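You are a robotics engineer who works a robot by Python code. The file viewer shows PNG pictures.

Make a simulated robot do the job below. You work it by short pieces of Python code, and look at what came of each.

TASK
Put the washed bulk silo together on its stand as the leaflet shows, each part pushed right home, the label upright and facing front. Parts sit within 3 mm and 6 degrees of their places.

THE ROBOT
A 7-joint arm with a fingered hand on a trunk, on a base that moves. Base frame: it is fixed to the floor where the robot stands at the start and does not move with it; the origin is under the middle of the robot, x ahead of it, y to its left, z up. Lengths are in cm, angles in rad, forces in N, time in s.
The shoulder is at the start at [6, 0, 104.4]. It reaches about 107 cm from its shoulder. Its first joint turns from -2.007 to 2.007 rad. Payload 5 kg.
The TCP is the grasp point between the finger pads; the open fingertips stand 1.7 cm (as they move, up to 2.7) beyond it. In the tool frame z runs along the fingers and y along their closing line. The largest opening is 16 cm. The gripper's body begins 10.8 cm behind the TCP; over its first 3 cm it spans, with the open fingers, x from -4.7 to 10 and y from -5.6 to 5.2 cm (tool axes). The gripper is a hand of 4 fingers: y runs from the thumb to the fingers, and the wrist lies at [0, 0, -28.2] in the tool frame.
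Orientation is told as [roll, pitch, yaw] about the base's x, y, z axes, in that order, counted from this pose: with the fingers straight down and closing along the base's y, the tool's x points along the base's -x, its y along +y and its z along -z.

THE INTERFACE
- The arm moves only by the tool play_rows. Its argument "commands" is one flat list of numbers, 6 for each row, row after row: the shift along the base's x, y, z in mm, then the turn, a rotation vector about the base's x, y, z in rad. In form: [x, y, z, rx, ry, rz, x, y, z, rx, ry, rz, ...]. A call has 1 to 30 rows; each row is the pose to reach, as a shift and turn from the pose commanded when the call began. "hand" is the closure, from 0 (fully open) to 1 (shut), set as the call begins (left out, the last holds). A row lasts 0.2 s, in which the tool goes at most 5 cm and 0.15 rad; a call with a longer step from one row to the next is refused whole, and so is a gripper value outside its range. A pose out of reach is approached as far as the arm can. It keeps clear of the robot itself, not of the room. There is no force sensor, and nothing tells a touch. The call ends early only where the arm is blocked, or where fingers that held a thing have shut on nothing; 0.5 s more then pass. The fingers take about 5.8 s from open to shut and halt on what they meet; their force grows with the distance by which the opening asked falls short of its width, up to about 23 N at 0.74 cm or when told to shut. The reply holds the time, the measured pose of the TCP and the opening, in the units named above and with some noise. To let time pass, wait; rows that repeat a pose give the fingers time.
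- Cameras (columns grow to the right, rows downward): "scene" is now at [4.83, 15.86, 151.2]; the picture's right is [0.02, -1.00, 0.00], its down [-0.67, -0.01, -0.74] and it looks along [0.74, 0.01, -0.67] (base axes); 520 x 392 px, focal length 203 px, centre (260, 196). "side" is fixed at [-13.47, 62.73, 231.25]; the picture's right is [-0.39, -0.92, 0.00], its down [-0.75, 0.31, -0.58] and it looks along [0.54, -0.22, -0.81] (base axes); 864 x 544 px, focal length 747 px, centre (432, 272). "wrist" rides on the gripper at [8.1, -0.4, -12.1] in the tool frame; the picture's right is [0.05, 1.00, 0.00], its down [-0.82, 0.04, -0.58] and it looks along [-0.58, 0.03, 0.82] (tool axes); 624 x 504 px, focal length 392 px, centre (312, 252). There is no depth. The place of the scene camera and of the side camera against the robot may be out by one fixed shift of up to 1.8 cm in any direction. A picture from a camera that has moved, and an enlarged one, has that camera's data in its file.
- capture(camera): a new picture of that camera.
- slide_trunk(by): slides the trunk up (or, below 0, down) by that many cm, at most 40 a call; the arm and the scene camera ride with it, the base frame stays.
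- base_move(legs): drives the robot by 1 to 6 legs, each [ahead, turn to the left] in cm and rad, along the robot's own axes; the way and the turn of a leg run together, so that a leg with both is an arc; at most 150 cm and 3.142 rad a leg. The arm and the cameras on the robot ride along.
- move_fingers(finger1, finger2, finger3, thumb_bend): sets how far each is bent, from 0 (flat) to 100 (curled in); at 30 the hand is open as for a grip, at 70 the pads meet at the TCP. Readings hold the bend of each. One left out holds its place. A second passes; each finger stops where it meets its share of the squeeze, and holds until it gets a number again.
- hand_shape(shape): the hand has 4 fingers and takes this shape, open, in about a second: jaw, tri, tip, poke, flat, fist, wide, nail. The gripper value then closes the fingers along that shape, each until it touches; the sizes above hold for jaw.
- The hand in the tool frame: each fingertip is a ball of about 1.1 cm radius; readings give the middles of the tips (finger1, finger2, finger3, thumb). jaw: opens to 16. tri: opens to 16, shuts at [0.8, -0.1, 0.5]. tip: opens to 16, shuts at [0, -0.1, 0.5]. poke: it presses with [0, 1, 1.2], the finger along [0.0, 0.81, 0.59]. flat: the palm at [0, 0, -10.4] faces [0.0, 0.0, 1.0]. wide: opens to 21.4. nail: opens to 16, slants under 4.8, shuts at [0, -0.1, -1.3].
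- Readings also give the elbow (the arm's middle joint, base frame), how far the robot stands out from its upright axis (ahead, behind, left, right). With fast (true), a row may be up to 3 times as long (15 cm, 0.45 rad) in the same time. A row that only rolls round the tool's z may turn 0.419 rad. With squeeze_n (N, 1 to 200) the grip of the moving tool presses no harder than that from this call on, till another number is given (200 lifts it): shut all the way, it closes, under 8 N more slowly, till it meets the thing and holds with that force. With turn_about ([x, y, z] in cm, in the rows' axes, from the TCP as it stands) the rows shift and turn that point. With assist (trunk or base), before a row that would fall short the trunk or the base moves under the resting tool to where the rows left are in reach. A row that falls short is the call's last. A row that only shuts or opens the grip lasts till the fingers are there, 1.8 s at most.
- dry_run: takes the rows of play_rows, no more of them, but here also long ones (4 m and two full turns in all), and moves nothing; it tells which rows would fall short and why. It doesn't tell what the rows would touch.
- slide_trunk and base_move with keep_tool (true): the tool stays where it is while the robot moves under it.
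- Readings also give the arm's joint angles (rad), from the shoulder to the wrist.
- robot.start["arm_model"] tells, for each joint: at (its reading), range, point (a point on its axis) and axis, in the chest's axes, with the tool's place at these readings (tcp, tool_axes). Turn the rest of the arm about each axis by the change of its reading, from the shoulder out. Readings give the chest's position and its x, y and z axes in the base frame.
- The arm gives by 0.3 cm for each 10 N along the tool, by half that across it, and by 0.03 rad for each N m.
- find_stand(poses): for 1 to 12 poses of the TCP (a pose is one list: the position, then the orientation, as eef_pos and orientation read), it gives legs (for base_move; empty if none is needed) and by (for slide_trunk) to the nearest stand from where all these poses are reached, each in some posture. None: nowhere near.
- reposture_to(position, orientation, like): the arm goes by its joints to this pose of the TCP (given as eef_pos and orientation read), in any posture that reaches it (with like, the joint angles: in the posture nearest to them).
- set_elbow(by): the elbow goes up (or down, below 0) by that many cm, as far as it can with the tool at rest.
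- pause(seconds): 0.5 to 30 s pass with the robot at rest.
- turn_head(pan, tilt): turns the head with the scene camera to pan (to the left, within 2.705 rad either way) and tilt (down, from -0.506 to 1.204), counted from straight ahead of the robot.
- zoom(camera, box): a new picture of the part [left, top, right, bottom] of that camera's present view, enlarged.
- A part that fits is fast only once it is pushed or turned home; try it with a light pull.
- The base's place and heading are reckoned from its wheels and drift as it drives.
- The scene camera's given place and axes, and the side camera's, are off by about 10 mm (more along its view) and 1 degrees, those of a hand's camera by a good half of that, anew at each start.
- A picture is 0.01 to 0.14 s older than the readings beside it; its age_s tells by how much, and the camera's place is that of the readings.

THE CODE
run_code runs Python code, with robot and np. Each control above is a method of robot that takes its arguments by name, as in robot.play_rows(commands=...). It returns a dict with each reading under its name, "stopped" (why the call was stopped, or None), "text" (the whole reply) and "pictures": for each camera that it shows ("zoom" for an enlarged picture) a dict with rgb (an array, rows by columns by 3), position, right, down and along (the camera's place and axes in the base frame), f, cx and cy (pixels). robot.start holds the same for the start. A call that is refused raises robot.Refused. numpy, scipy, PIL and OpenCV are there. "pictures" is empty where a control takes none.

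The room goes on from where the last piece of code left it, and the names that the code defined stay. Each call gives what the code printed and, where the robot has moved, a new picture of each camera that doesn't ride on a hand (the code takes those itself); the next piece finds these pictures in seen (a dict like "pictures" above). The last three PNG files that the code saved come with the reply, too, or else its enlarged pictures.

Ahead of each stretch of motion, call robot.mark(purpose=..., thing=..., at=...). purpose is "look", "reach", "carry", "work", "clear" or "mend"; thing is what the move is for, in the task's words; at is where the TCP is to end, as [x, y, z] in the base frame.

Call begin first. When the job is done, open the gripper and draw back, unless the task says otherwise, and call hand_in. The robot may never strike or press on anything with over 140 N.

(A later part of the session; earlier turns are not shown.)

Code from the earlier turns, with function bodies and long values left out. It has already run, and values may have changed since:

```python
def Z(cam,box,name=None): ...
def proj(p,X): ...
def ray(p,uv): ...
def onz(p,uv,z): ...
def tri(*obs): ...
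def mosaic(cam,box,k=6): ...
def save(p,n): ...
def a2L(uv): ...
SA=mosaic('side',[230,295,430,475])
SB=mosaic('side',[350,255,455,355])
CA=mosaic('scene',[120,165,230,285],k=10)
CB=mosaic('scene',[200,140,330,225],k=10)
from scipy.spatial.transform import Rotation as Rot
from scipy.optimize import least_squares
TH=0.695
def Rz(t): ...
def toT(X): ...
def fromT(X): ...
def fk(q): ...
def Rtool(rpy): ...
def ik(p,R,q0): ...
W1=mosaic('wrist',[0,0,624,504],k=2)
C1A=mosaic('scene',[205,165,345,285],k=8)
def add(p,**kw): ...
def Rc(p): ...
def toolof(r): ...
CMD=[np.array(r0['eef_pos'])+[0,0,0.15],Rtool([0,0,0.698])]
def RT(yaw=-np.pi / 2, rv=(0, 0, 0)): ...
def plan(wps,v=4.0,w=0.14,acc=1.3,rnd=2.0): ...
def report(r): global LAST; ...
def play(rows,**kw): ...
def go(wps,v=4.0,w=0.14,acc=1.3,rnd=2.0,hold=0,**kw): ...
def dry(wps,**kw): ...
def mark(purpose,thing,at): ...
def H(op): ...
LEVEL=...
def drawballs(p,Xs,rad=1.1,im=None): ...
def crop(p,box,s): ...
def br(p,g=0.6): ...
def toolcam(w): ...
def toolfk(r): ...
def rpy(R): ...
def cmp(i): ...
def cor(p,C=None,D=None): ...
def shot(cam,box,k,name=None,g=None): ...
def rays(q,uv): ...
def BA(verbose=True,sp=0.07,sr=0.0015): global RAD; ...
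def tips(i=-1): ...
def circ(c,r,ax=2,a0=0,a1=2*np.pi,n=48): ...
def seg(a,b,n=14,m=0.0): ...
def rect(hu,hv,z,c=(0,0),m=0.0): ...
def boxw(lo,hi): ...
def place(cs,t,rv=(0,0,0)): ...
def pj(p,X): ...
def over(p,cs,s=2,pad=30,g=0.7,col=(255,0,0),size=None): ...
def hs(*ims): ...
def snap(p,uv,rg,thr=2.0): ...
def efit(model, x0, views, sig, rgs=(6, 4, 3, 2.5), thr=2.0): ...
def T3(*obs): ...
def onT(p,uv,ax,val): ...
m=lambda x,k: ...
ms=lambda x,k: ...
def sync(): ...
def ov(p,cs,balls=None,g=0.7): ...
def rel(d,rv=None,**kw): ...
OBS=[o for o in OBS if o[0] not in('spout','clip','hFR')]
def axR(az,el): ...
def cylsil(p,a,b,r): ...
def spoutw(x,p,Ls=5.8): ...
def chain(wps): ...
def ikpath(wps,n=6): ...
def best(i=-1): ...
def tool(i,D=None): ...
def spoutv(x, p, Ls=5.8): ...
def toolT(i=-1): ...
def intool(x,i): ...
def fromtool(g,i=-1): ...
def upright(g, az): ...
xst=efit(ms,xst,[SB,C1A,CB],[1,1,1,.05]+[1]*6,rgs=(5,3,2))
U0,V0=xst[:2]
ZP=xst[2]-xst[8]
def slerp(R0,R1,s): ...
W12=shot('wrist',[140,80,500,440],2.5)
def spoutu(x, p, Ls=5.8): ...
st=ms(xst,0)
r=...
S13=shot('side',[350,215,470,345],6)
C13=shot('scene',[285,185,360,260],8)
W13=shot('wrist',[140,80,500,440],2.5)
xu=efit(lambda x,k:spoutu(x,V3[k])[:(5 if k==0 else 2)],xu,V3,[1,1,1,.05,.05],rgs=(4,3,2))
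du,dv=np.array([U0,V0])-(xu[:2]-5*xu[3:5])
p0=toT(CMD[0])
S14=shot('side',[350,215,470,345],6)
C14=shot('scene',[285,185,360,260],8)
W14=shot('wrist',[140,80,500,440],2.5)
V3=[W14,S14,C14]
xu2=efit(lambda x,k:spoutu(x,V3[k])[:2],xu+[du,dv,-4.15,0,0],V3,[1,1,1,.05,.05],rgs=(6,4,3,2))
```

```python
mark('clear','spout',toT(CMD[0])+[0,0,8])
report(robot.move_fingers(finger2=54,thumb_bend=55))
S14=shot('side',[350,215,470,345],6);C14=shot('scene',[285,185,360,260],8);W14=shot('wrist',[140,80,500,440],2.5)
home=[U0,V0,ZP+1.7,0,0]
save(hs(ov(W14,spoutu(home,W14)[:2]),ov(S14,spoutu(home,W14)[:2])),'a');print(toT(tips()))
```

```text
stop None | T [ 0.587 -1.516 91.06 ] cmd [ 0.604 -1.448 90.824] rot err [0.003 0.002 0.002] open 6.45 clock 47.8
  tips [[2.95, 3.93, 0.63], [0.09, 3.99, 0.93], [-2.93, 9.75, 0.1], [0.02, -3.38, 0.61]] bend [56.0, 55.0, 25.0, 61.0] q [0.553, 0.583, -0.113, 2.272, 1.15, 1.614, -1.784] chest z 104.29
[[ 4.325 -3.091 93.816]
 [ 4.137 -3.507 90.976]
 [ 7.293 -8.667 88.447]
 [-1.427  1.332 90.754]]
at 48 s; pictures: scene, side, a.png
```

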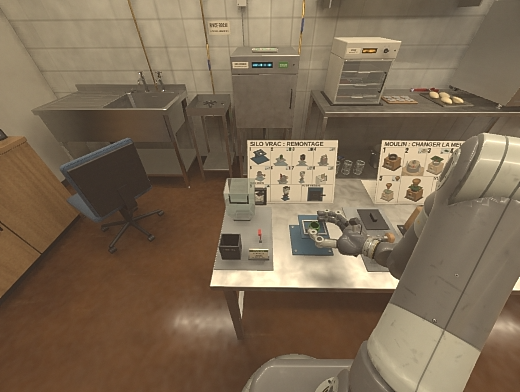

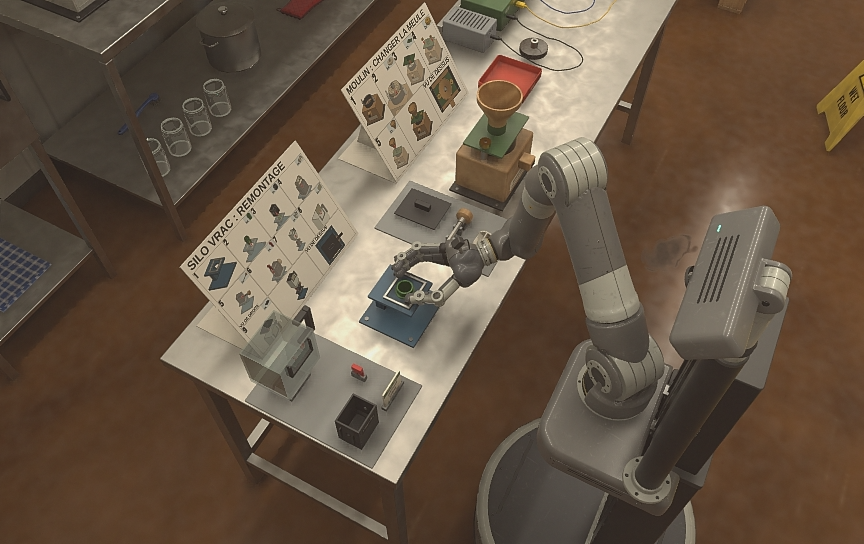

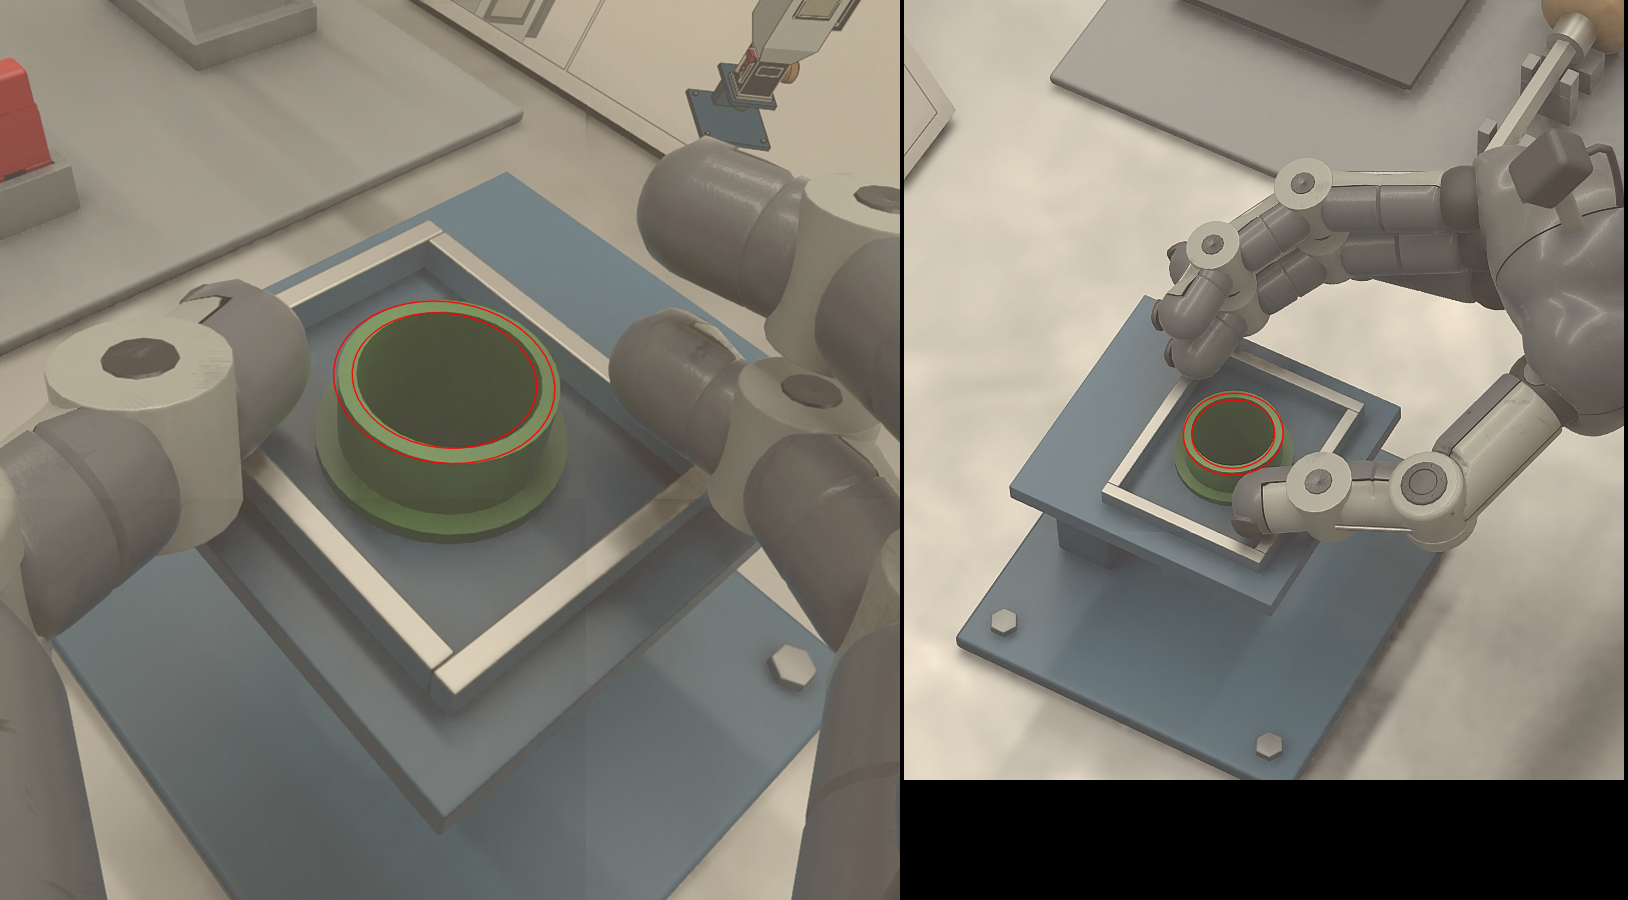

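```python
mark('work','spout',toT(CMD[0])+[0,0,0.7])
rel((0,0,1.7),v=1.0,squeeze_n=200)
report(robot.move_fingers(finger2=67,thumb_bend=67))
tt=toT(tips());print(tt)
c=(tt[1]+tt[3])/2;dz=(ZP+1.7+1.14-0.22)-c[2]
rel((U0-c[0],V0-c[1],dz),v=0.5,hold=1);print(toT(tips()))
S14=shot('side',[350,215,470,345],6);C14=shot('scene',[285,185,360,260],8);W14=shot('wrist',[140,80,500,440],2.5)
save(hs(ov(W14,spoutu(home,W14)[:2]),ov(S14,spoutu(home,W14)[:2])),'a')
mh=lambda x,k:place(rect(x[4],x[5],0,m=.1)+rect(x[6],x[7],0,m=.1)+rect(x[4],x[5],-x[8],m=.1)[:(2 if k==0 else 1)],x[:3],(0,0,x[3]))
xh=efit(mh,[-4.72,30.55,89.2,0,2.92,3.6,2.55,3.25,8.7],[SA,C1A,CA],[1,1,1,.05]+[1]*5,rgs=(4,3,2.5,2),thr=1)
save(hs(*[over(p,mh(xh,k),size=600,g=.5) for k,p in enumerate((SA,C1A,CA))]),'b')
```

```text
stop None | T [ 0.554 -1.306 92.56 ] cmd [ 0.604 -1.448 92.524] rot err [0.    0.002 0.004] open 7.45 clock 48.9
  tips [[2.95, 3.93, 0.63], [-0.01, 4.18, 0.67], [-2.95, 11.2, -0.48], [-0.03, -4.46, 0.36]] bend [56.0, 54.0, 13.0, 54.0] q [0.548, 0.538, -0.12, 2.281, 1.14, 1.609, -1.745] chest z 104.29
stop None | T [ 0.569 -1.319 92.57 ] cmd [ 0.604 -1.448 92.524] rot err [-0.001  0.002  0.003] open 5.08 clock 50.2
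  tips [[2.95, 3.93, 0.63], [0.0, 1.76, 0.56], [-3.05, 11.57, -0.71], [0.01, -1.97, 0.44]] bend [56.0, 67.0, 10.0, 66.0] q [0.548, 0.538, -0.119, 2.281, 1.14, 1.609, -1.747] chest z 104.29
[[  4.273  -3.011  95.397]
 [  2.208  -2.181  92.488]
 [  8.009 -10.445  90.206]
 [ -0.576   0.303  92.398]]
stop None | T [ 0.865 -1.527 91.56 ] cmd [ 1.008 -1.485 91.471] rot err [0.006 0.001 0.002] open 5.0 clock 51.4
  tips [[2.95, 3.93, 0.63], [0.0, 1.76, 0.56], [-3.05, 11.57, -0.71], [0.07, -1.9, 0.52]] bend [56.0, 67.0, 10.0, 68.0] q [0.552, 0.571, -0.113, 2.264, 1.143, 1.614, -1.759] chest z 104.43
[[  4.558  -3.143  94.502]
 [  2.49   -2.294  91.601]
 [  8.294 -10.539  89.258]
 [ -0.182   0.208  91.57 ]]
fit [-4.558 30.574 89.201 -0.01   2.879  3.58   2.519  3.22   8.57 ] [(140, 0.26), (124, 0.59), (126, 0.24)]
at 51 s; pictures: scene, side, a.png, b.png
```

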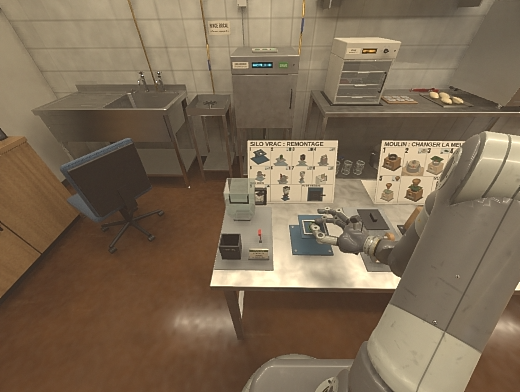

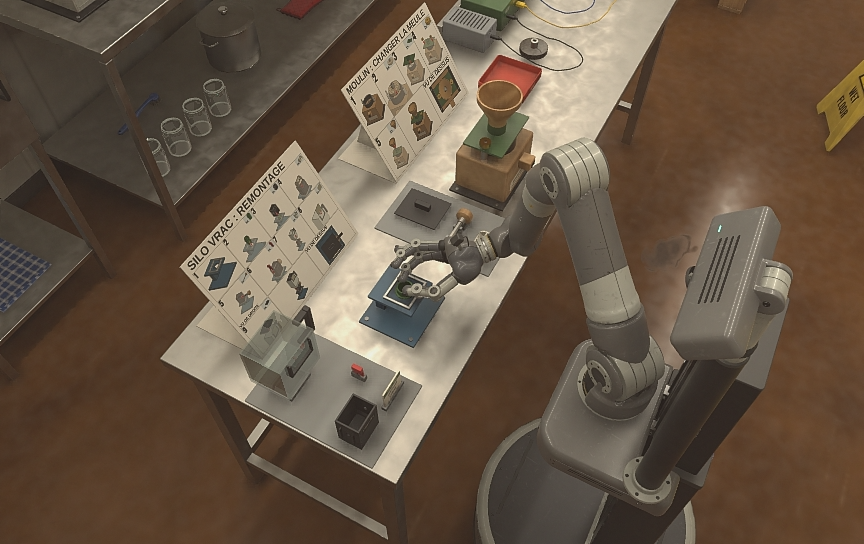

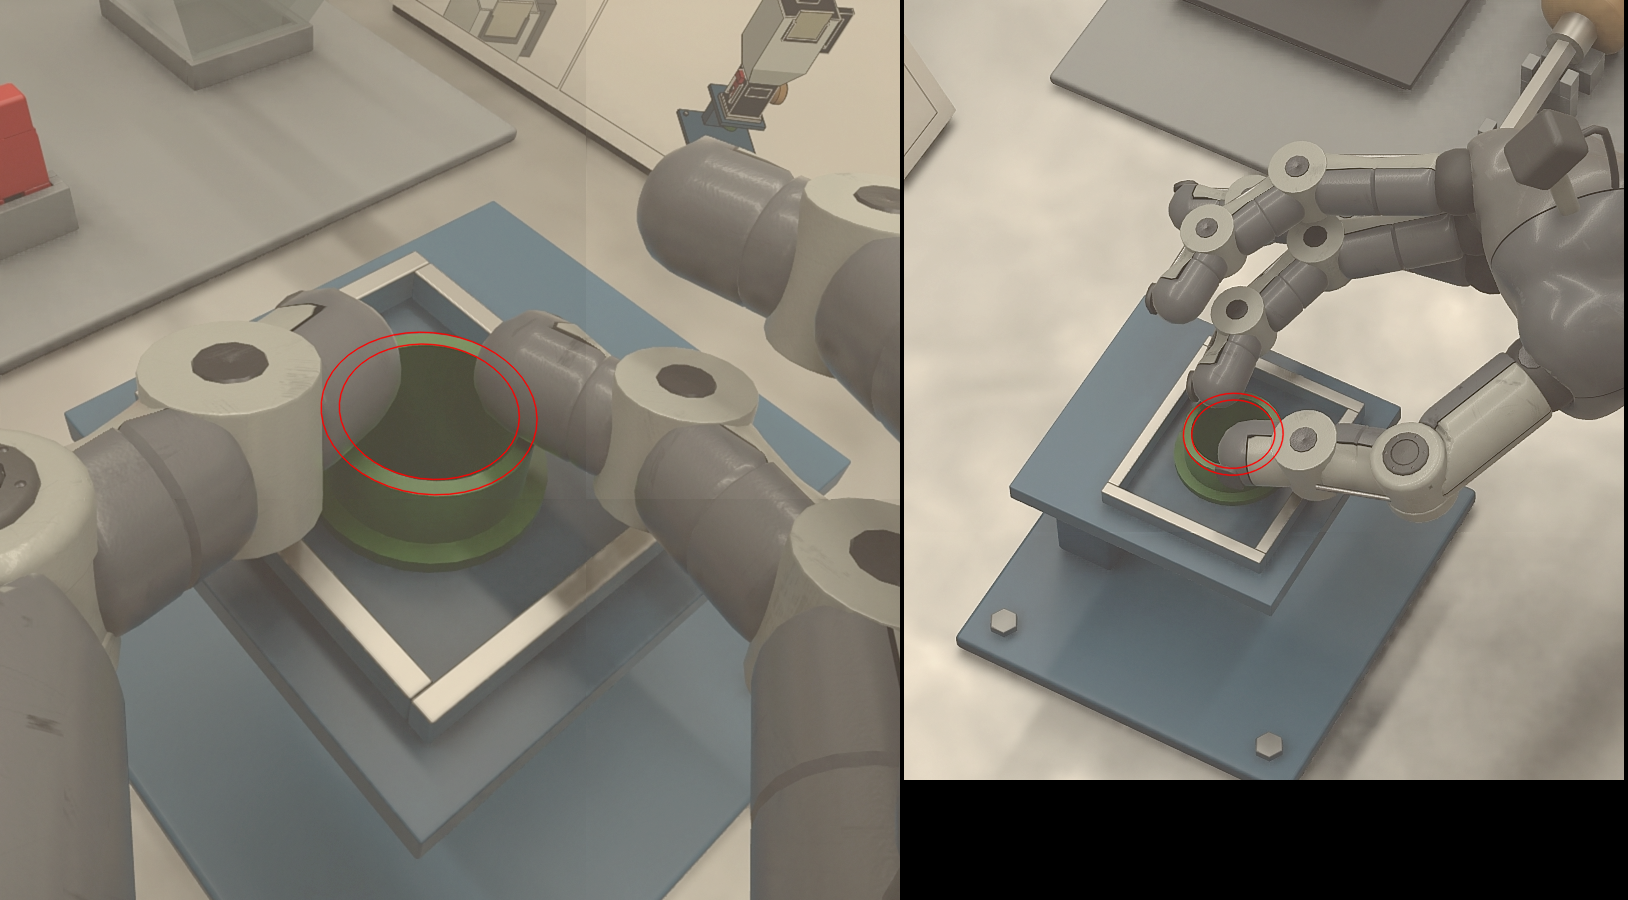

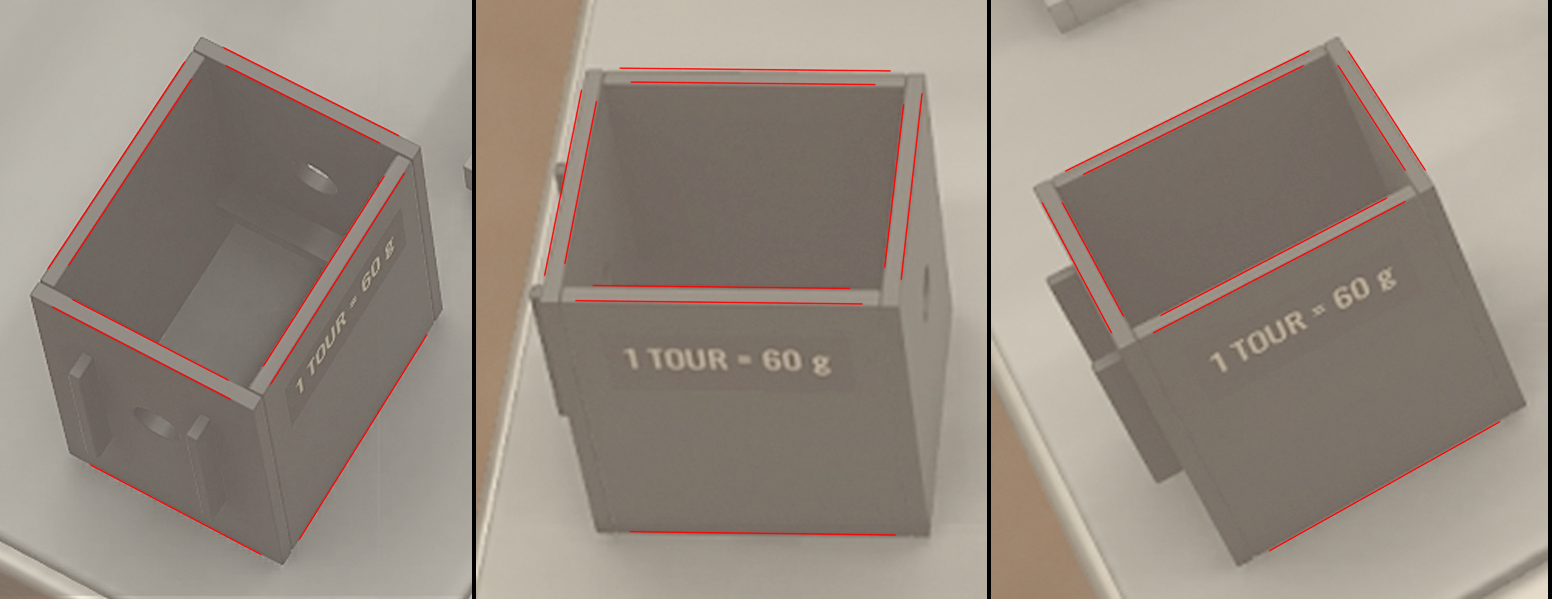

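```python
YW=-np.pi/2-0.01
mark('clear','spout',toT(CMD[0])+[0,0,5])
rel((0,0,5),v=2.5)
mark('reach','housing',(xh[0]+.1,xh[1],87.6))
report(robot.hand_shape(shape='jaw'))
wp=[((-2,15,102),slerp(CMD[1],RT(YW),.7)),((xh[0]+.1,xh[1],99),RT(YW)),((xh[0]+.1,xh[1],93.5),RT(YW))]
dry(wp)
go(wp,hand=H(8));cmp(-1)
W15=shot('wrist',[0,0,624,504],2)
save(ov(W15,mh(xh,0),[0,1,2,3],g=.6),'a')
```

```text
stop None | T [ 1.018 -1.342 96.45 ] cmd [ 1.008 -1.485 96.471] rot err [-0.     0.003  0.005] open 5.06 clock 52.5
  tips [[2.95, 3.93, 0.63], [0.0, 1.76, 0.56], [-3.05, 11.57, -0.71], [0.07, -1.94, 0.35]] bend [56.0, 67.0, 10.0, 67.0] q [0.531, 0.44, -0.133, 2.281, 1.119, 1.599, -1.641] chest z 104.42
stop None | T [ 1.027 -1.363 96.44 ] cmd [ 1.008 -1.485 96.471] rot err [0.001 0.001 0.003] open 15.96 clock 53.4
  tips [[3.01, 8.92, 0.66], [-0.02, 8.24, 0.97], [-3.06, 9.04, 0.64], [-0.02, -8.72, 0.68]] bend [30.0, 34.0, 29.0, 31.0] q [0.532, 0.442, -0.133, 2.279, 1.119, 1.6, -1.642] chest z 104.42
16 every row is in reach
fingertips at the last pose, as now bent (base frame): [[59.9, 59.8, 92.8], [61.2, 57.0, 92.5], [63.8, 55.2, 92.9], [48.1, 46.3, 92.8]]
stop None | T [-4.841 30.794 93.52 ] cmd [-4.458 30.574 93.5  ] rot err [-0.002  0.001 -0.005] open 7.89 clock 57.1
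  tips [[2.93, 5.08, 0.58], [0.04, 4.97, 0.6], [-2.97, 5.01, 0.62], [0.0, -5.23, 0.37]] bend [50.0, 50.0, 50.0, 50.0] q [-0.382, 0.363, 0.202, 1.773, -0.414, 1.19, 0.309] chest z 104.43
-1 read [-4.841 30.794 93.52 ] [-0.001, -0.002, -1.586]
-1 cam  [-4.909 30.663 93.447] [-0.0008, -0.0022, -1.5854]
-1 fk   [-4.626 30.533 93.608] [0.0019, -0.0025, -1.5864]
[33.28, -2.01, 104.43] [[0.7665, 0.6422, -0.0002], [-0.6422, 0.7665, -0.0003], [0.0, 0.0004, 1.0]]
at 57 s; pictures: scene, side, a.png
```

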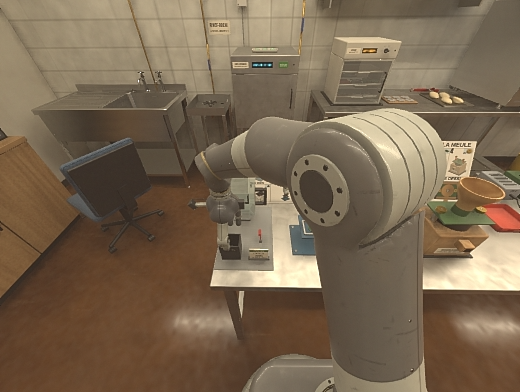

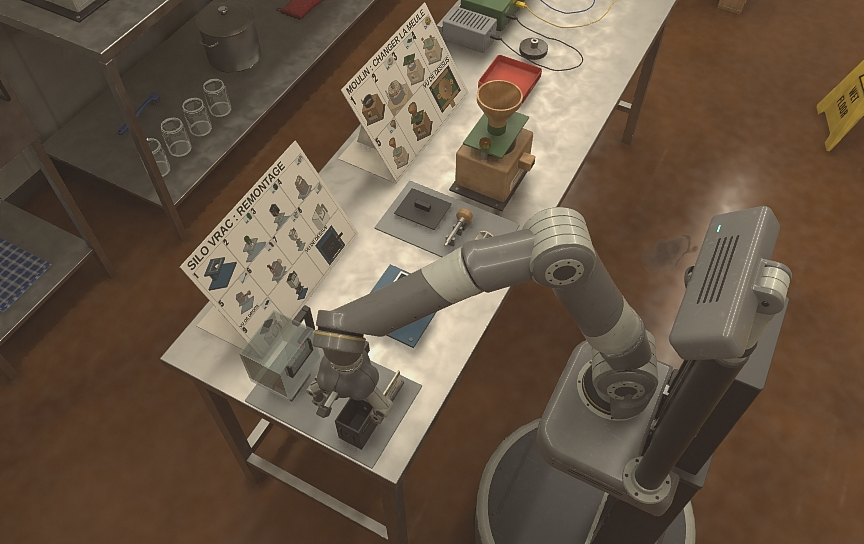

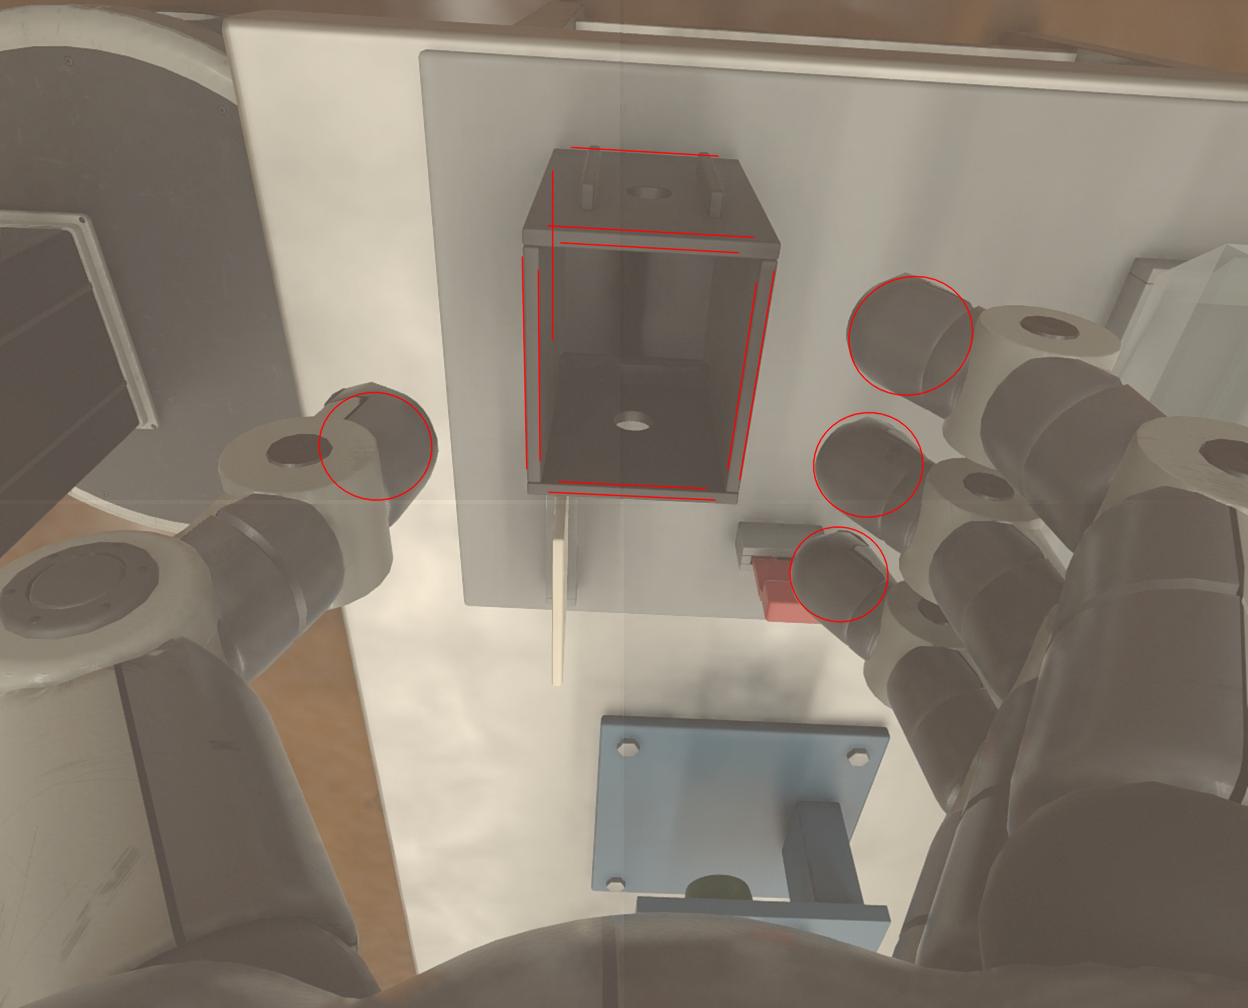

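```python
add(W15,mlFL=(419,52),mlFR=(464,605),hFL=(523,231),hBL=(780,243),hBR=(737,503),hFLb=(554,149),boltFL=(628,748),boltBL=(859,758),boltFR=(616,885),labL=(559,540),labR=(557,685))
add(W12,boltFR=(745,723),rimFR=(447,786))
P1=BA(False)
for k in('mlFL','mlFR','boltFL','boltBL','boltFR','labL','labR','hFL','hBR','mbF','mbB'):print(k,toT(P1[k]),[round(float(np.linalg.norm(proj(cor(p),P1[k])-uv)),1) for n,p,uv in OBS if k==n])
xst=efit(ms,xst,[SB,C1A,CB],[1,1,1,.05]+[1]*6,rgs=(5,3,2));U0,V0=xst[:2];ZP=xst[2]-xst[8]
W15z=shot('wrist',[240,60,410,270],5)
xh=efit(lambda x,k:mh(x,k)[:(8 if k==3 else 12)],xh,[SA,C1A,CA,W15],[1,1,1,.05]+[1]*5,rgs=(5,4,3,2.5,2),thr=1)
def stretch(p,lo=1,hi=70):
    im=(p['rgb'] if isinstance(p,dict) else p).astype(float);a_,b_=np.percentile(im,[lo,hi]);return np.clip((im-a_)/(b_-a_)*200+20,0,255).astype(np.uint8)
SAh=crop(SA,[610,570,910,940],2.8)
save(hs(stretch(W15z,1,42),stretch(SAh,1,50)),'a')
```

```text
side [-0.548  0.081  0.592  0.01   0.     0.001]
c0 [-0.898 -0.361  2.131  0.006  0.005  0.013]
c1 [ 0.018 -0.497  2.332  0.005  0.008  0.016]
w [-0.123  0.277 -1.392  0.002 -0.    -0.006]
1 [ 0.055  0.019 -0.001 -0.    -0.     0.   ]
3 [ 0.003 -0.001  0.026  0.001  0.    -0.002]
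4 [-0.036 -0.007 -0.026  0.     0.     0.   ]
7 [-0.034  0.044  0.018  0.001  0.001  0.001]
9 [ 0.031  0.024 -0.027 -0.    -0.    -0.   ]
18 [-0.037 -0.104  0.108 -0.003  0.002 -0.001]
30 [ 0.016  0.004 -0.085  0.    -0.     0.002]
rad [1.04  1.218] sil [-0.01, 0.0, -0.01, 0.01, 0.02, -0.01, -0.04, -0.04, -0.01, 0.02, 0.01, -0.0, 0.0, 0.02, 0.0]
mlFL [-11.257  36.542  80.507] [0.8, 1.8, 0.2, 0.4]
mlFR [-11.509  14.764  80.523] [1.6, 1.0, 1.0, 1.5]
boltFL [-3.644  5.68  81.19 ] [0.3, 1.0, 0.2, 0.8]
boltBL [ 8.337  5.515 81.187] [0.4, 0.1, 0.8, 0.5]
boltFR [-3.721 -7.519 81.182] [2.2, 0.8, 2.4, 1.7, 0.2, 1.2, 441.9]
labL [-6.743 23.553 86.816] [0.6, 0.2, 0.5, 0.4]
labR [-6.865 16.679 86.824] [1.5, 0.5, 1.6, 0.6]
hFL [-7.345 34.097 89.312] [3.2, 0.8, 0.5, 0.9]
hBR [-1.645 26.945 89.196] [0.8, 0.8, 1.2, 0.6]
mbF [ -4.238 -41.305  81.171] [0.5, 0.3, 0.6, 0.4, 0.8, 0.4]
mbB [  7.748 -41.422  81.181] [0.5, 0.4, 0.3, 0.7, 0.3]
fit [ 1.263 -0.963 89.628 -0.012  3.446  4.15   2.988  3.69   0.792  1.975] [(160, 0.08), (160, 0.26), (156, 0.2)]
fit [-4.509 30.577 89.311 -0.012  2.87   3.568  2.516  3.21   8.536] [(140, 0.75), (125, 0.5), (126, 0.25), (112, 0.3)]
at 57 s; pictures: a.png
```

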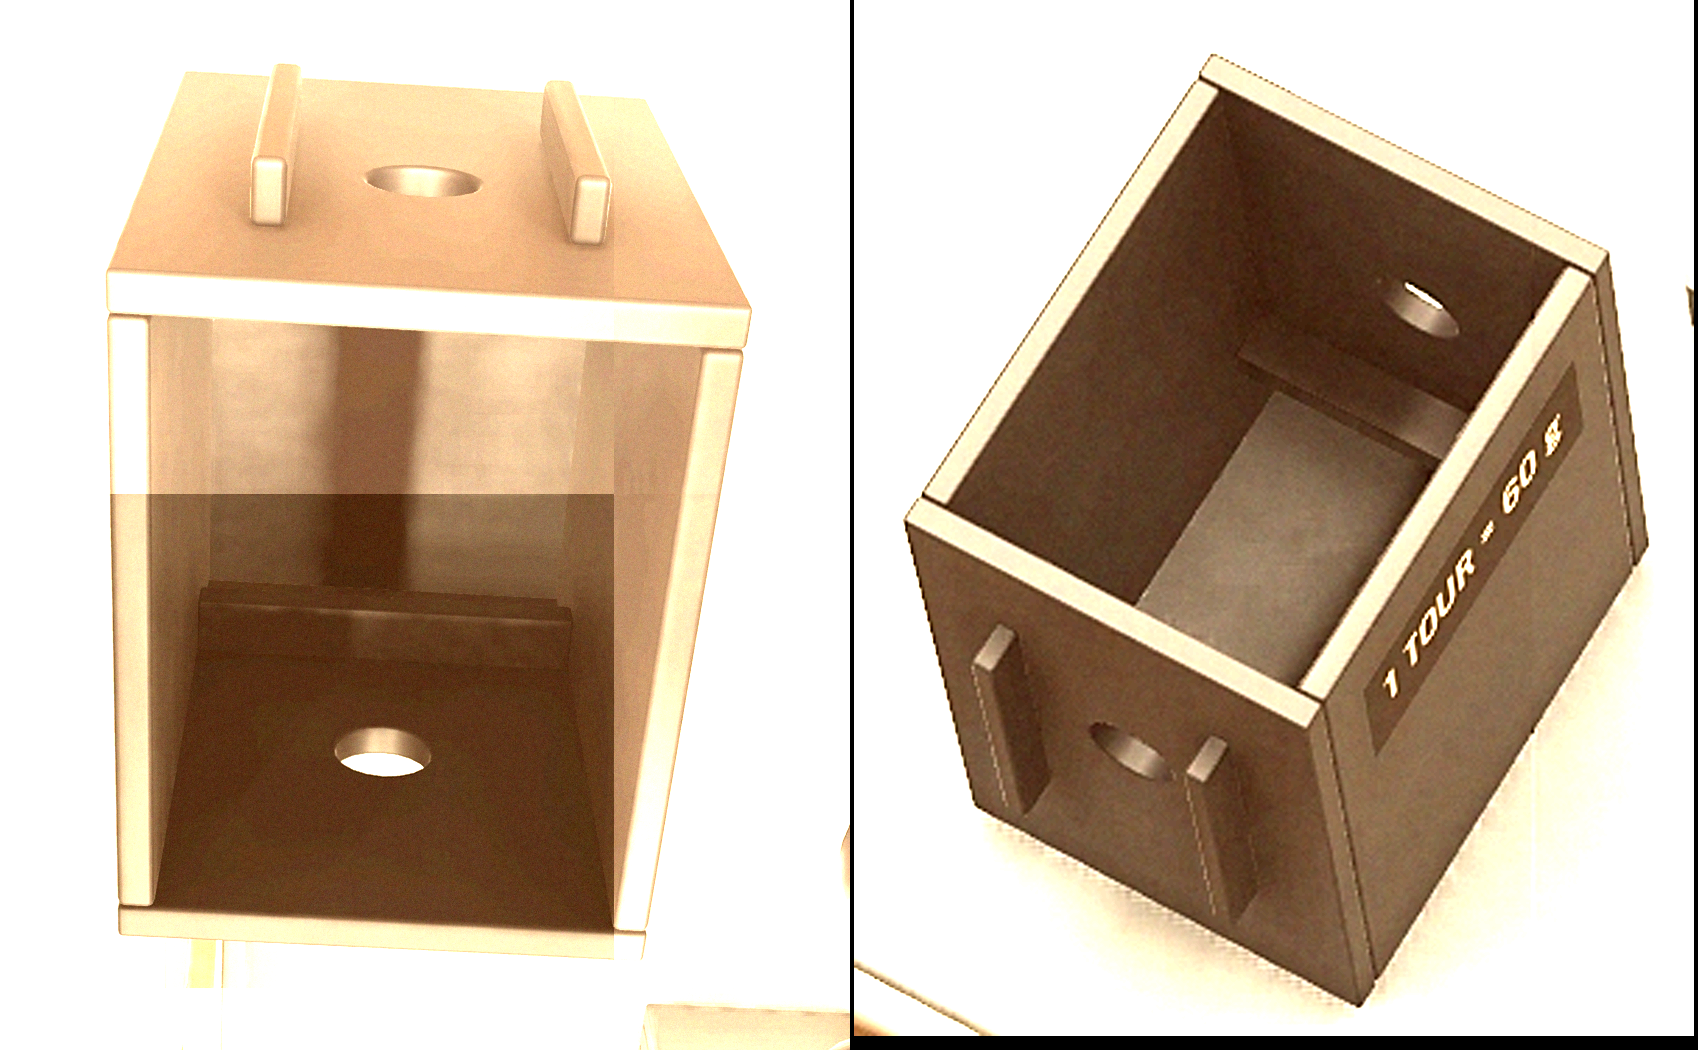

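```python
OBS=[o for o in OBS if not(o[0]=='boltFR' and o[1] is W12)]
add(W12,boltBR=(745,723));add(W1,boltBR=(902,414));LEVEL[0].append('boltBR')
P1=BA(False)
for k in('mlFL','mlFR','boltFL','boltBL','boltFR','boltBR','labL','labR','hFL','hBR','mbF','mbB'):print(k,toT(P1[k]),[round(float(np.linalg.norm(proj(cor(p),P1[k])-uv)),1) for n,p,uv in OBS if k==n])
xst=efit(ms,xst,[SB,C1A,CB],[1,1,1,.05]+[1]*6,rgs=(5,3,2));U0,V0=xst[:2];ZP=xst[2]-xst[8]
xh=efit(lambda x,k:mh(x,k)[:(8 if k==3 else 12)],xh,[SA,C1A,CA,W15],[1,1,1,.05]+[1]*5,rgs=(5,4,3,2.5,2),thr=1)
def H_(X): return (np.array(X)-xh[:3])@Rz(xh[3])
for n,a_,b_ in [('holeL',(423,181),(1132,751)),('holeR',(383,752),(1421,309)),('railF out top',(270,158),(1196,779)),('railB out top',(593,177),(983,667)),('railF bot',(288,65),(1228,924)),('railB bot',(559,82),(1018,812)),('ledge back',(571,622),(1238,357))]:
    X,e=T3((W15z,a_),(SAh,(b_[0]-854,b_[1])));print(n,H_(X),e)
for uv in[(364,179),(483,183)]: print('holeL edge',H_(onT(W15z,uv,1,xh[1]+xh[5])))
for uv in[(334,750),(431,755),(383,728),(383,777)]: print('holeR edge',H_(onT(W15z,uv,1,xh[1]-xh[7])))
for uv in[(287,190),(574,208)]: print('rail inner',H_(onT(W15z,uv,2,xh[2]-1.5)))
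```

```text
side [-0.607 -0.246  0.523  0.008  0.    -0.001]
c0 [-0.782 -0.523  2.106  0.004  0.005  0.012]
c1 [ 0.151 -0.609  2.297  0.003  0.006  0.016]
w [-0.121  0.317 -1.345  0.004  0.    -0.008]
1 [ 0.059  0.02   0.017 -0.     0.    -0.   ]
3 [ 0.018  0.001  0.029  0.001  0.    -0.002]
4 [-0.035 -0.001 -0.025  0.     0.     0.   ]
7 [-0.026  0.06   0.018 -0.001  0.001 -0.   ]
9 [-0.007 -0.038  0.    -0.     0.     0.   ]
18 [ 0.019 -0.028  0.005 -0.    -0.    -0.   ]
30 [-0.03  -0.013 -0.043 -0.    -0.001  0.001]
rad [1.049 1.221] sil [-0.01, 0.01, -0.0, 0.02, 0.03, -0.0, -0.04, -0.03, -0.02, 0.01, 0.01, -0.0, 0.0, 0.01, 0.0]
mlFL [-11.319  36.532  80.489] [0.6, 1.6, 0.4, 0.4]
mlFR [-11.553  14.74   80.503] [1.4, 0.8, 1.0, 1.6]
boltFL [-3.684  5.669 81.177] [0.4, 1.1, 0.2, 1.0]
boltBL [ 8.291  5.527 81.172] [0.3, 0.1, 0.7, 0.4]
boltFR [-3.837 -7.53  81.173] [0.3, 0.6, 0.7, 0.6, 0.2, 1.0]
boltBR [ 8.11  -7.678 81.17 ] [0.2, 0.5]
labL [-6.789 23.539 86.817] [0.5, 0.2, 0.4, 0.4]
labR [-6.906 16.662 86.82 ] [1.4, 0.5, 1.7, 0.5]
hFL [-7.394 34.083 89.318] [3.3, 0.9, 0.6, 0.9]
hBR [-1.69  26.936 89.198] [0.9, 0.9, 1.2, 0.7]
mbF [ -4.219 -41.334  81.11 ] [0.4, 0.4, 0.6, 0.3, 0.8, 0.4]
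mbB [  7.766 -41.423  81.119] [0.3, 0.4, 0.4, 0.8, 0.4]
fit [ 1.247 -0.977 89.61  -0.011  3.445  4.15   2.986  3.689  0.794  1.974] [(160, 0.03), (160, 0.26), (156, 0.24)]
fit [-4.556 30.565 89.315 -0.011  2.87   3.569  2.516  3.21   8.561] [(140, 0.74), (125, 0.49), (126, 0.25), (112, 0.27)]
holeL [ 0.017  3.586 -3.719] [0.01, 0.01]
holeR [ 0.01  -3.244 -3.827] [0.02, 0.02]
railF out top [-1.505  4.208 -1.647] [0.02, 0.02]
railB out top [ 1.513  4.239 -1.519] [0.02, 0.02]
railF bot [-1.49   4.159 -6.182] [0.02, 0.02]
railB bot [ 1.562  4.179 -6.053] [0.02, 0.02]
ledge back [ 2.467 -2.459 -6.2  ] [0.02, 0.02]
holeL edge [-0.601  3.562 -3.697]
holeL edge [ 0.641  3.576 -3.765]
holeR edge [-0.591 -3.217 -3.731]
holeR edge [ 0.612 -3.204 -3.705]
holeR edge [ 0.02  -3.21  -4.352]
holeR edge [ 0.013 -3.21  -3.111]
rail inner [-1.338  3.95  -1.5  ]
rail inner [ 1.359  3.94  -1.5  ]
at 57 s; pictures: none, as the robot has not moved
```

```python
sync()
go([((xh[0]+.12,xh[1],87.6),RT(YW))],hand=H(7.0),v=2.5)
rel((0,0,0),hand=1.0,squeeze_n=10,hold=4)
W16=shot('wrist',[100,0,560,440],2.5);S16=shot('side',[310,360,420,460],6)
xh2=efit(lambda x,k:mh(np.r_[x,xh[4:]],k)[:8],xh[:4],[W16],[1,1,1,.05],rgs=(12,8,5,3,2),thr=1)
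save(hs(ov(W16,mh(np.r_[xh2,xh[4:]],0),[0,1,2,3],g=.6),br(S16)),'a');print(toT(tips()))
```

```text
stop None | T [-4.21  30.489 87.59 ] cmd [-4.436 30.565 87.6  ] rot err [0.    0.002 0.006] open 6.96 clock 58.5
  tips [[2.98, 4.47, 0.59], [-0.04, 4.44, 0.61], [-3.09, 4.46, 0.61], [0.0, -4.77, 0.47]] bend [53.0, 53.0, 53.0, 53.0] q [-0.386, 0.452, 0.194, 1.812, -0.389, 1.042, 0.358] chest z 104.43
stop None | T [-4.219 30.509 87.64 ] cmd [-4.436 30.565 87.6  ] rot err [0.    0.002 0.006] open 5.39 clock 60.4
  tips [[3.03, 3.65, 0.61], [0.05, 3.74, 0.57], [-2.89, 3.68, 0.58], [-0.01, -4.01, 0.38]] bend [57.0, 57.0, 57.0, 57.0] q [-0.386, 0.452, 0.195, 1.812, -0.389, 1.042, 0.358] chest z 104.43
fit [-4.695 30.524 89.282 -0.006] [(89, 0.26)]
[[-0.588 33.579 87.019]
 [-0.513 30.598 87.065]
 [-0.587 27.659 87.061]
 [-8.263 30.577 87.27 ]]
at 60 s; pictures: scene, side, a.png
```

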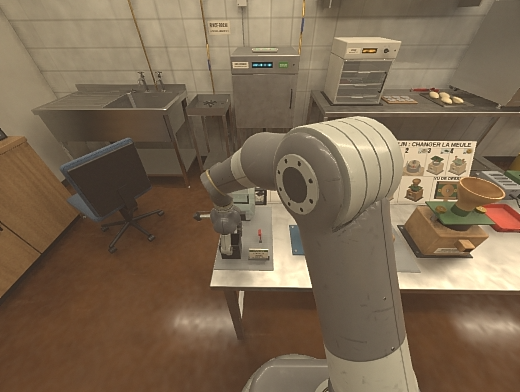

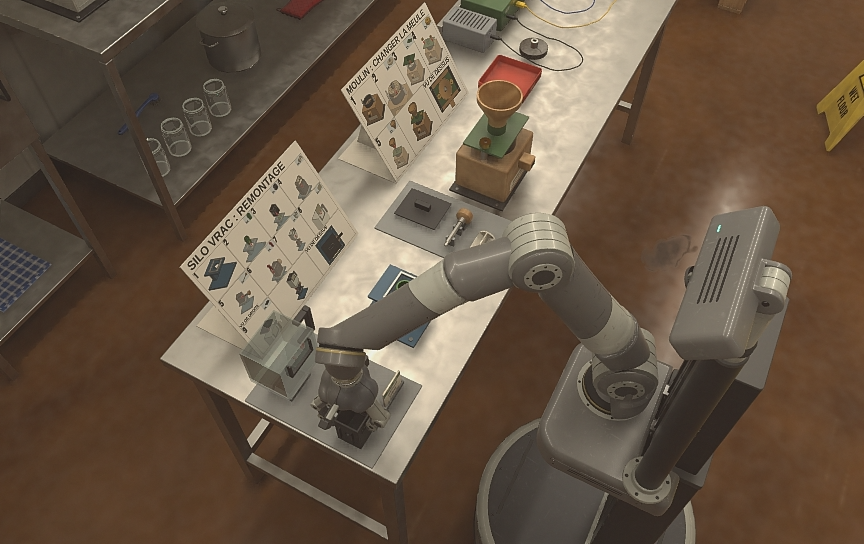

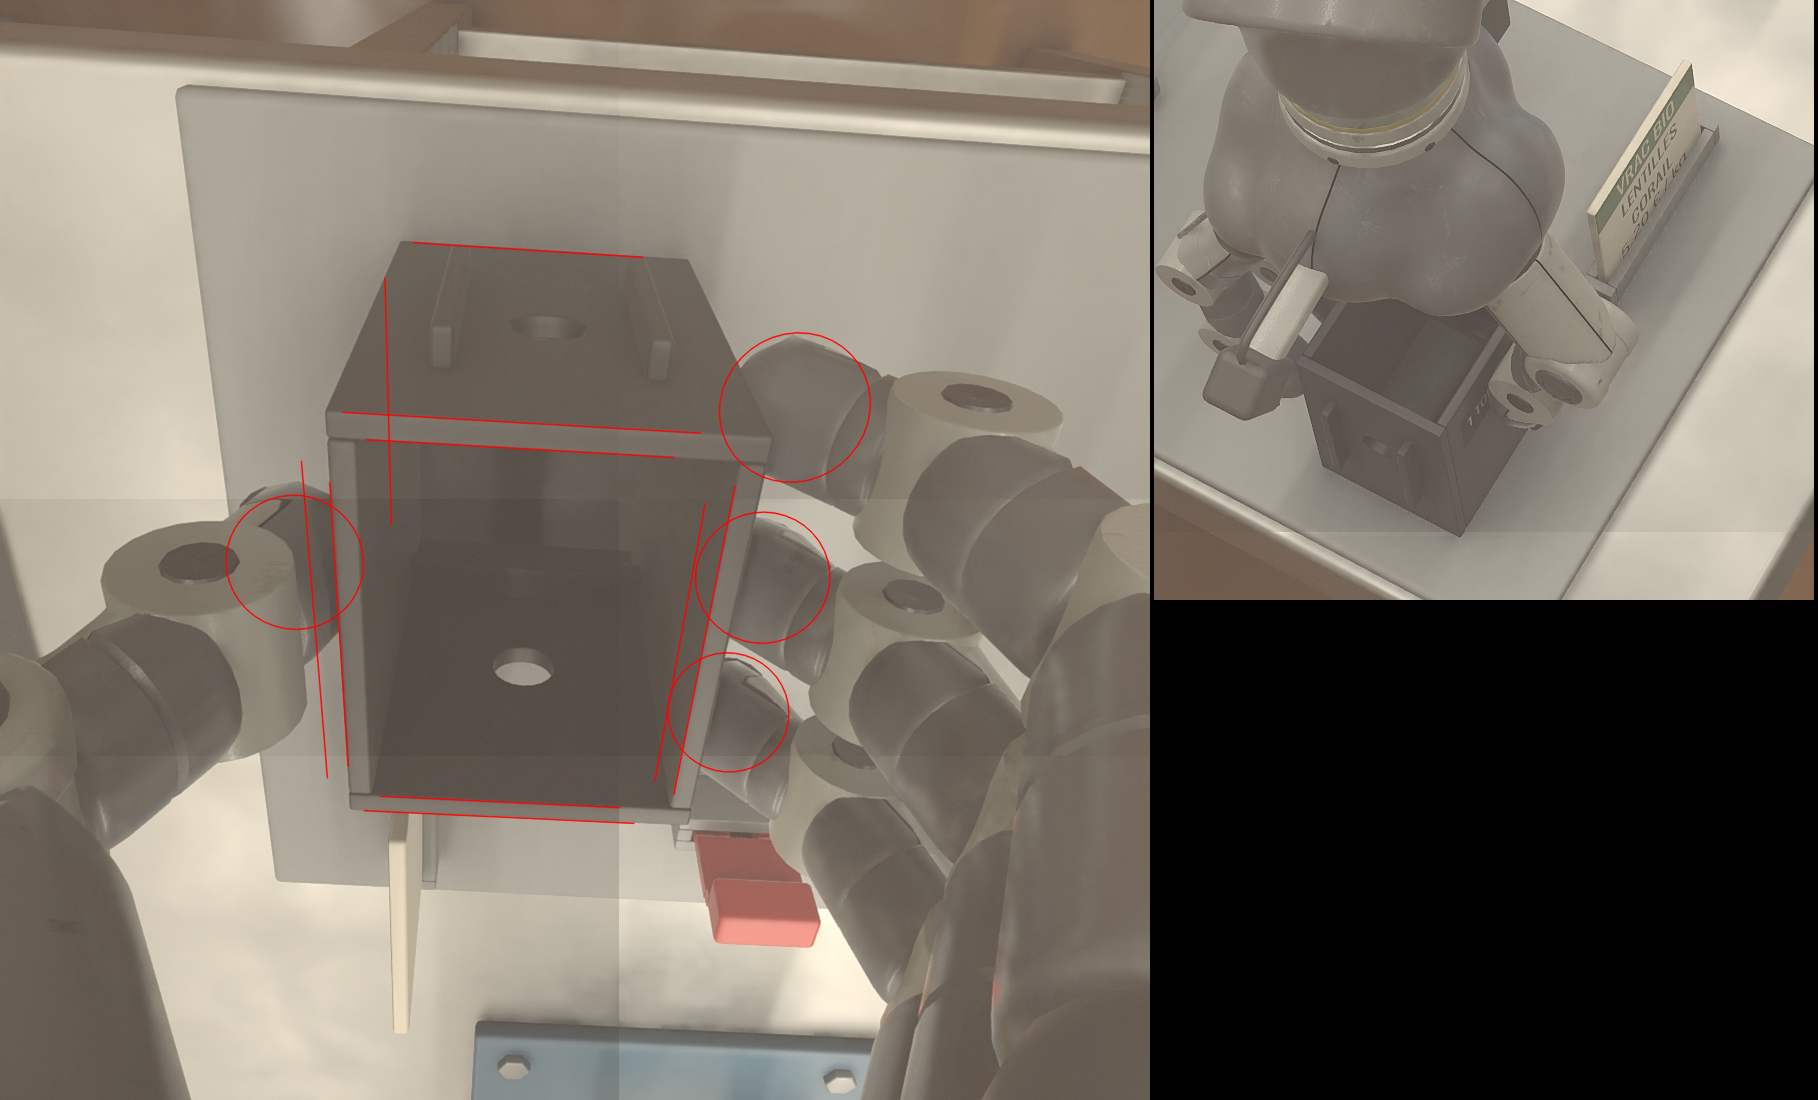

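```python
def pnp(obs,x0,sig=(2,2,2,.2,.2,.2)):
    x0=np.array(x0,float)
    def f(x): return np.concatenate([pj(p,place([np.array([X],float)],x[:3],x[3:])[0])[0]-uv for p,X,uv in obs]+[(x-x0)/sig])
    s=least_squares(f,x0);print('pnp',s.x,'rms',np.sqrt(np.mean(s.fun**2)).round(2));return s.x
HU,HV,HH=2.875,3.575,8.7
x6=pnp([(W16,(-HU,HV,0),(327,409)),(W16,(HU,HV,0),(770,437)),(W16,(HU,-HV,0),(690,824)),(W16,(-HU,-HV,0),(350,808)),(W16,(-HU,HV,-HH),(402,241)),(W16,(HU,HV,-HH),(688,260))],np.r_[xh[:3],0,0,0])
def grip(x,i=-1):
    t,R=toolT(i);return (x[:3]-t)@R,R.T@Rot.from_rotvec(x[3:6]).as_matrix()
def held(g,i=-1):
    t,R=toolT(i);return np.r_[t+R@g[0],Rot.from_matrix(R@g[1]).as_rotvec()]
def toolfor(g,p,rv=(0,0,-0.011)):
    R=Rot.from_rotvec(rv).as_matrix()@g[1].T;return (np.array(p)-R@g[0],Rz(TH)@R)
gh=grip(x6);print(gh)
pf,Rf=toolfor(gh,(U0,V0,ZP+HH))
mark('carry','housing',pf)
p0=toT(CMD[0])
go([p0+[0,0,9],(p0+[1.5,-9,13],Rf),(pf+[0,0,5],Rf),(pf+[0,0,1.5],Rf)],v=3.5,acc=1.0,rnd=1.3)
W17=shot('wrist',[100,0,560,440],2.5);S17=shot('side',[350,215,470,345],6);C17=shot('scene',[285,185,360,260],8)
def mh6(x,k):
    top=rect(HU,HV,0,m=.1)+rect(2.516,3.21,0,m=.1);bot=rect(HU,HV,-HH,m=.1)
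    ve=[seg((su*HU,sv*HV,-3),(su*HU,sv*HV,-HH+.3)) for su,sv in((1,1),(-1,1),(-1,-1))]
    return place([top+bot[1:2]+ve[:2],top[1:2]+bot[:2]+ve,bot[:2]+ve][k],x[:3],x[3:6])
x6=held(gh);st=ms(xst,0)[:8];print(x6)
save(ov(W17,mh6(x6,0)+st),'a');save(hs(ov(S17,mh6(x6,1)+st),ov(C17,mh6(x6,2)+st)),'b')
```

```text
pnp [-4.334 30.493 89.207 -0.003  0.    -0.006] rms 0.82
(array([-0.079, -0.085, -1.565]), array([[-0.001,  1.   ,  0.002],
       [ 1.   ,  0.001, -0.002],
       [-0.002,  0.002, -1.   ]]))
stop None | T [ 1.727 -0.852 97.54 ] cmd [ 1.33  -0.897 97.451] rot err [-0.002  0.     0.005] open 5.39 clock 64.2
  tips [[3.03, 3.65, 0.61], [0.05, 3.74, 0.57], [-2.89, 3.68, 0.58], [-0.01, -4.01, 0.38]] bend [57.0, 57.0, 57.0, 57.0] q [0.073, 0.29, -0.007, 1.761, -0.36, 1.286, -0.429] chest z 104.43
[ 1.619 -1.013 99.113 -0.003  0.    -0.007]
at 64 s; pictures: scene, side, a.png, b.png
```

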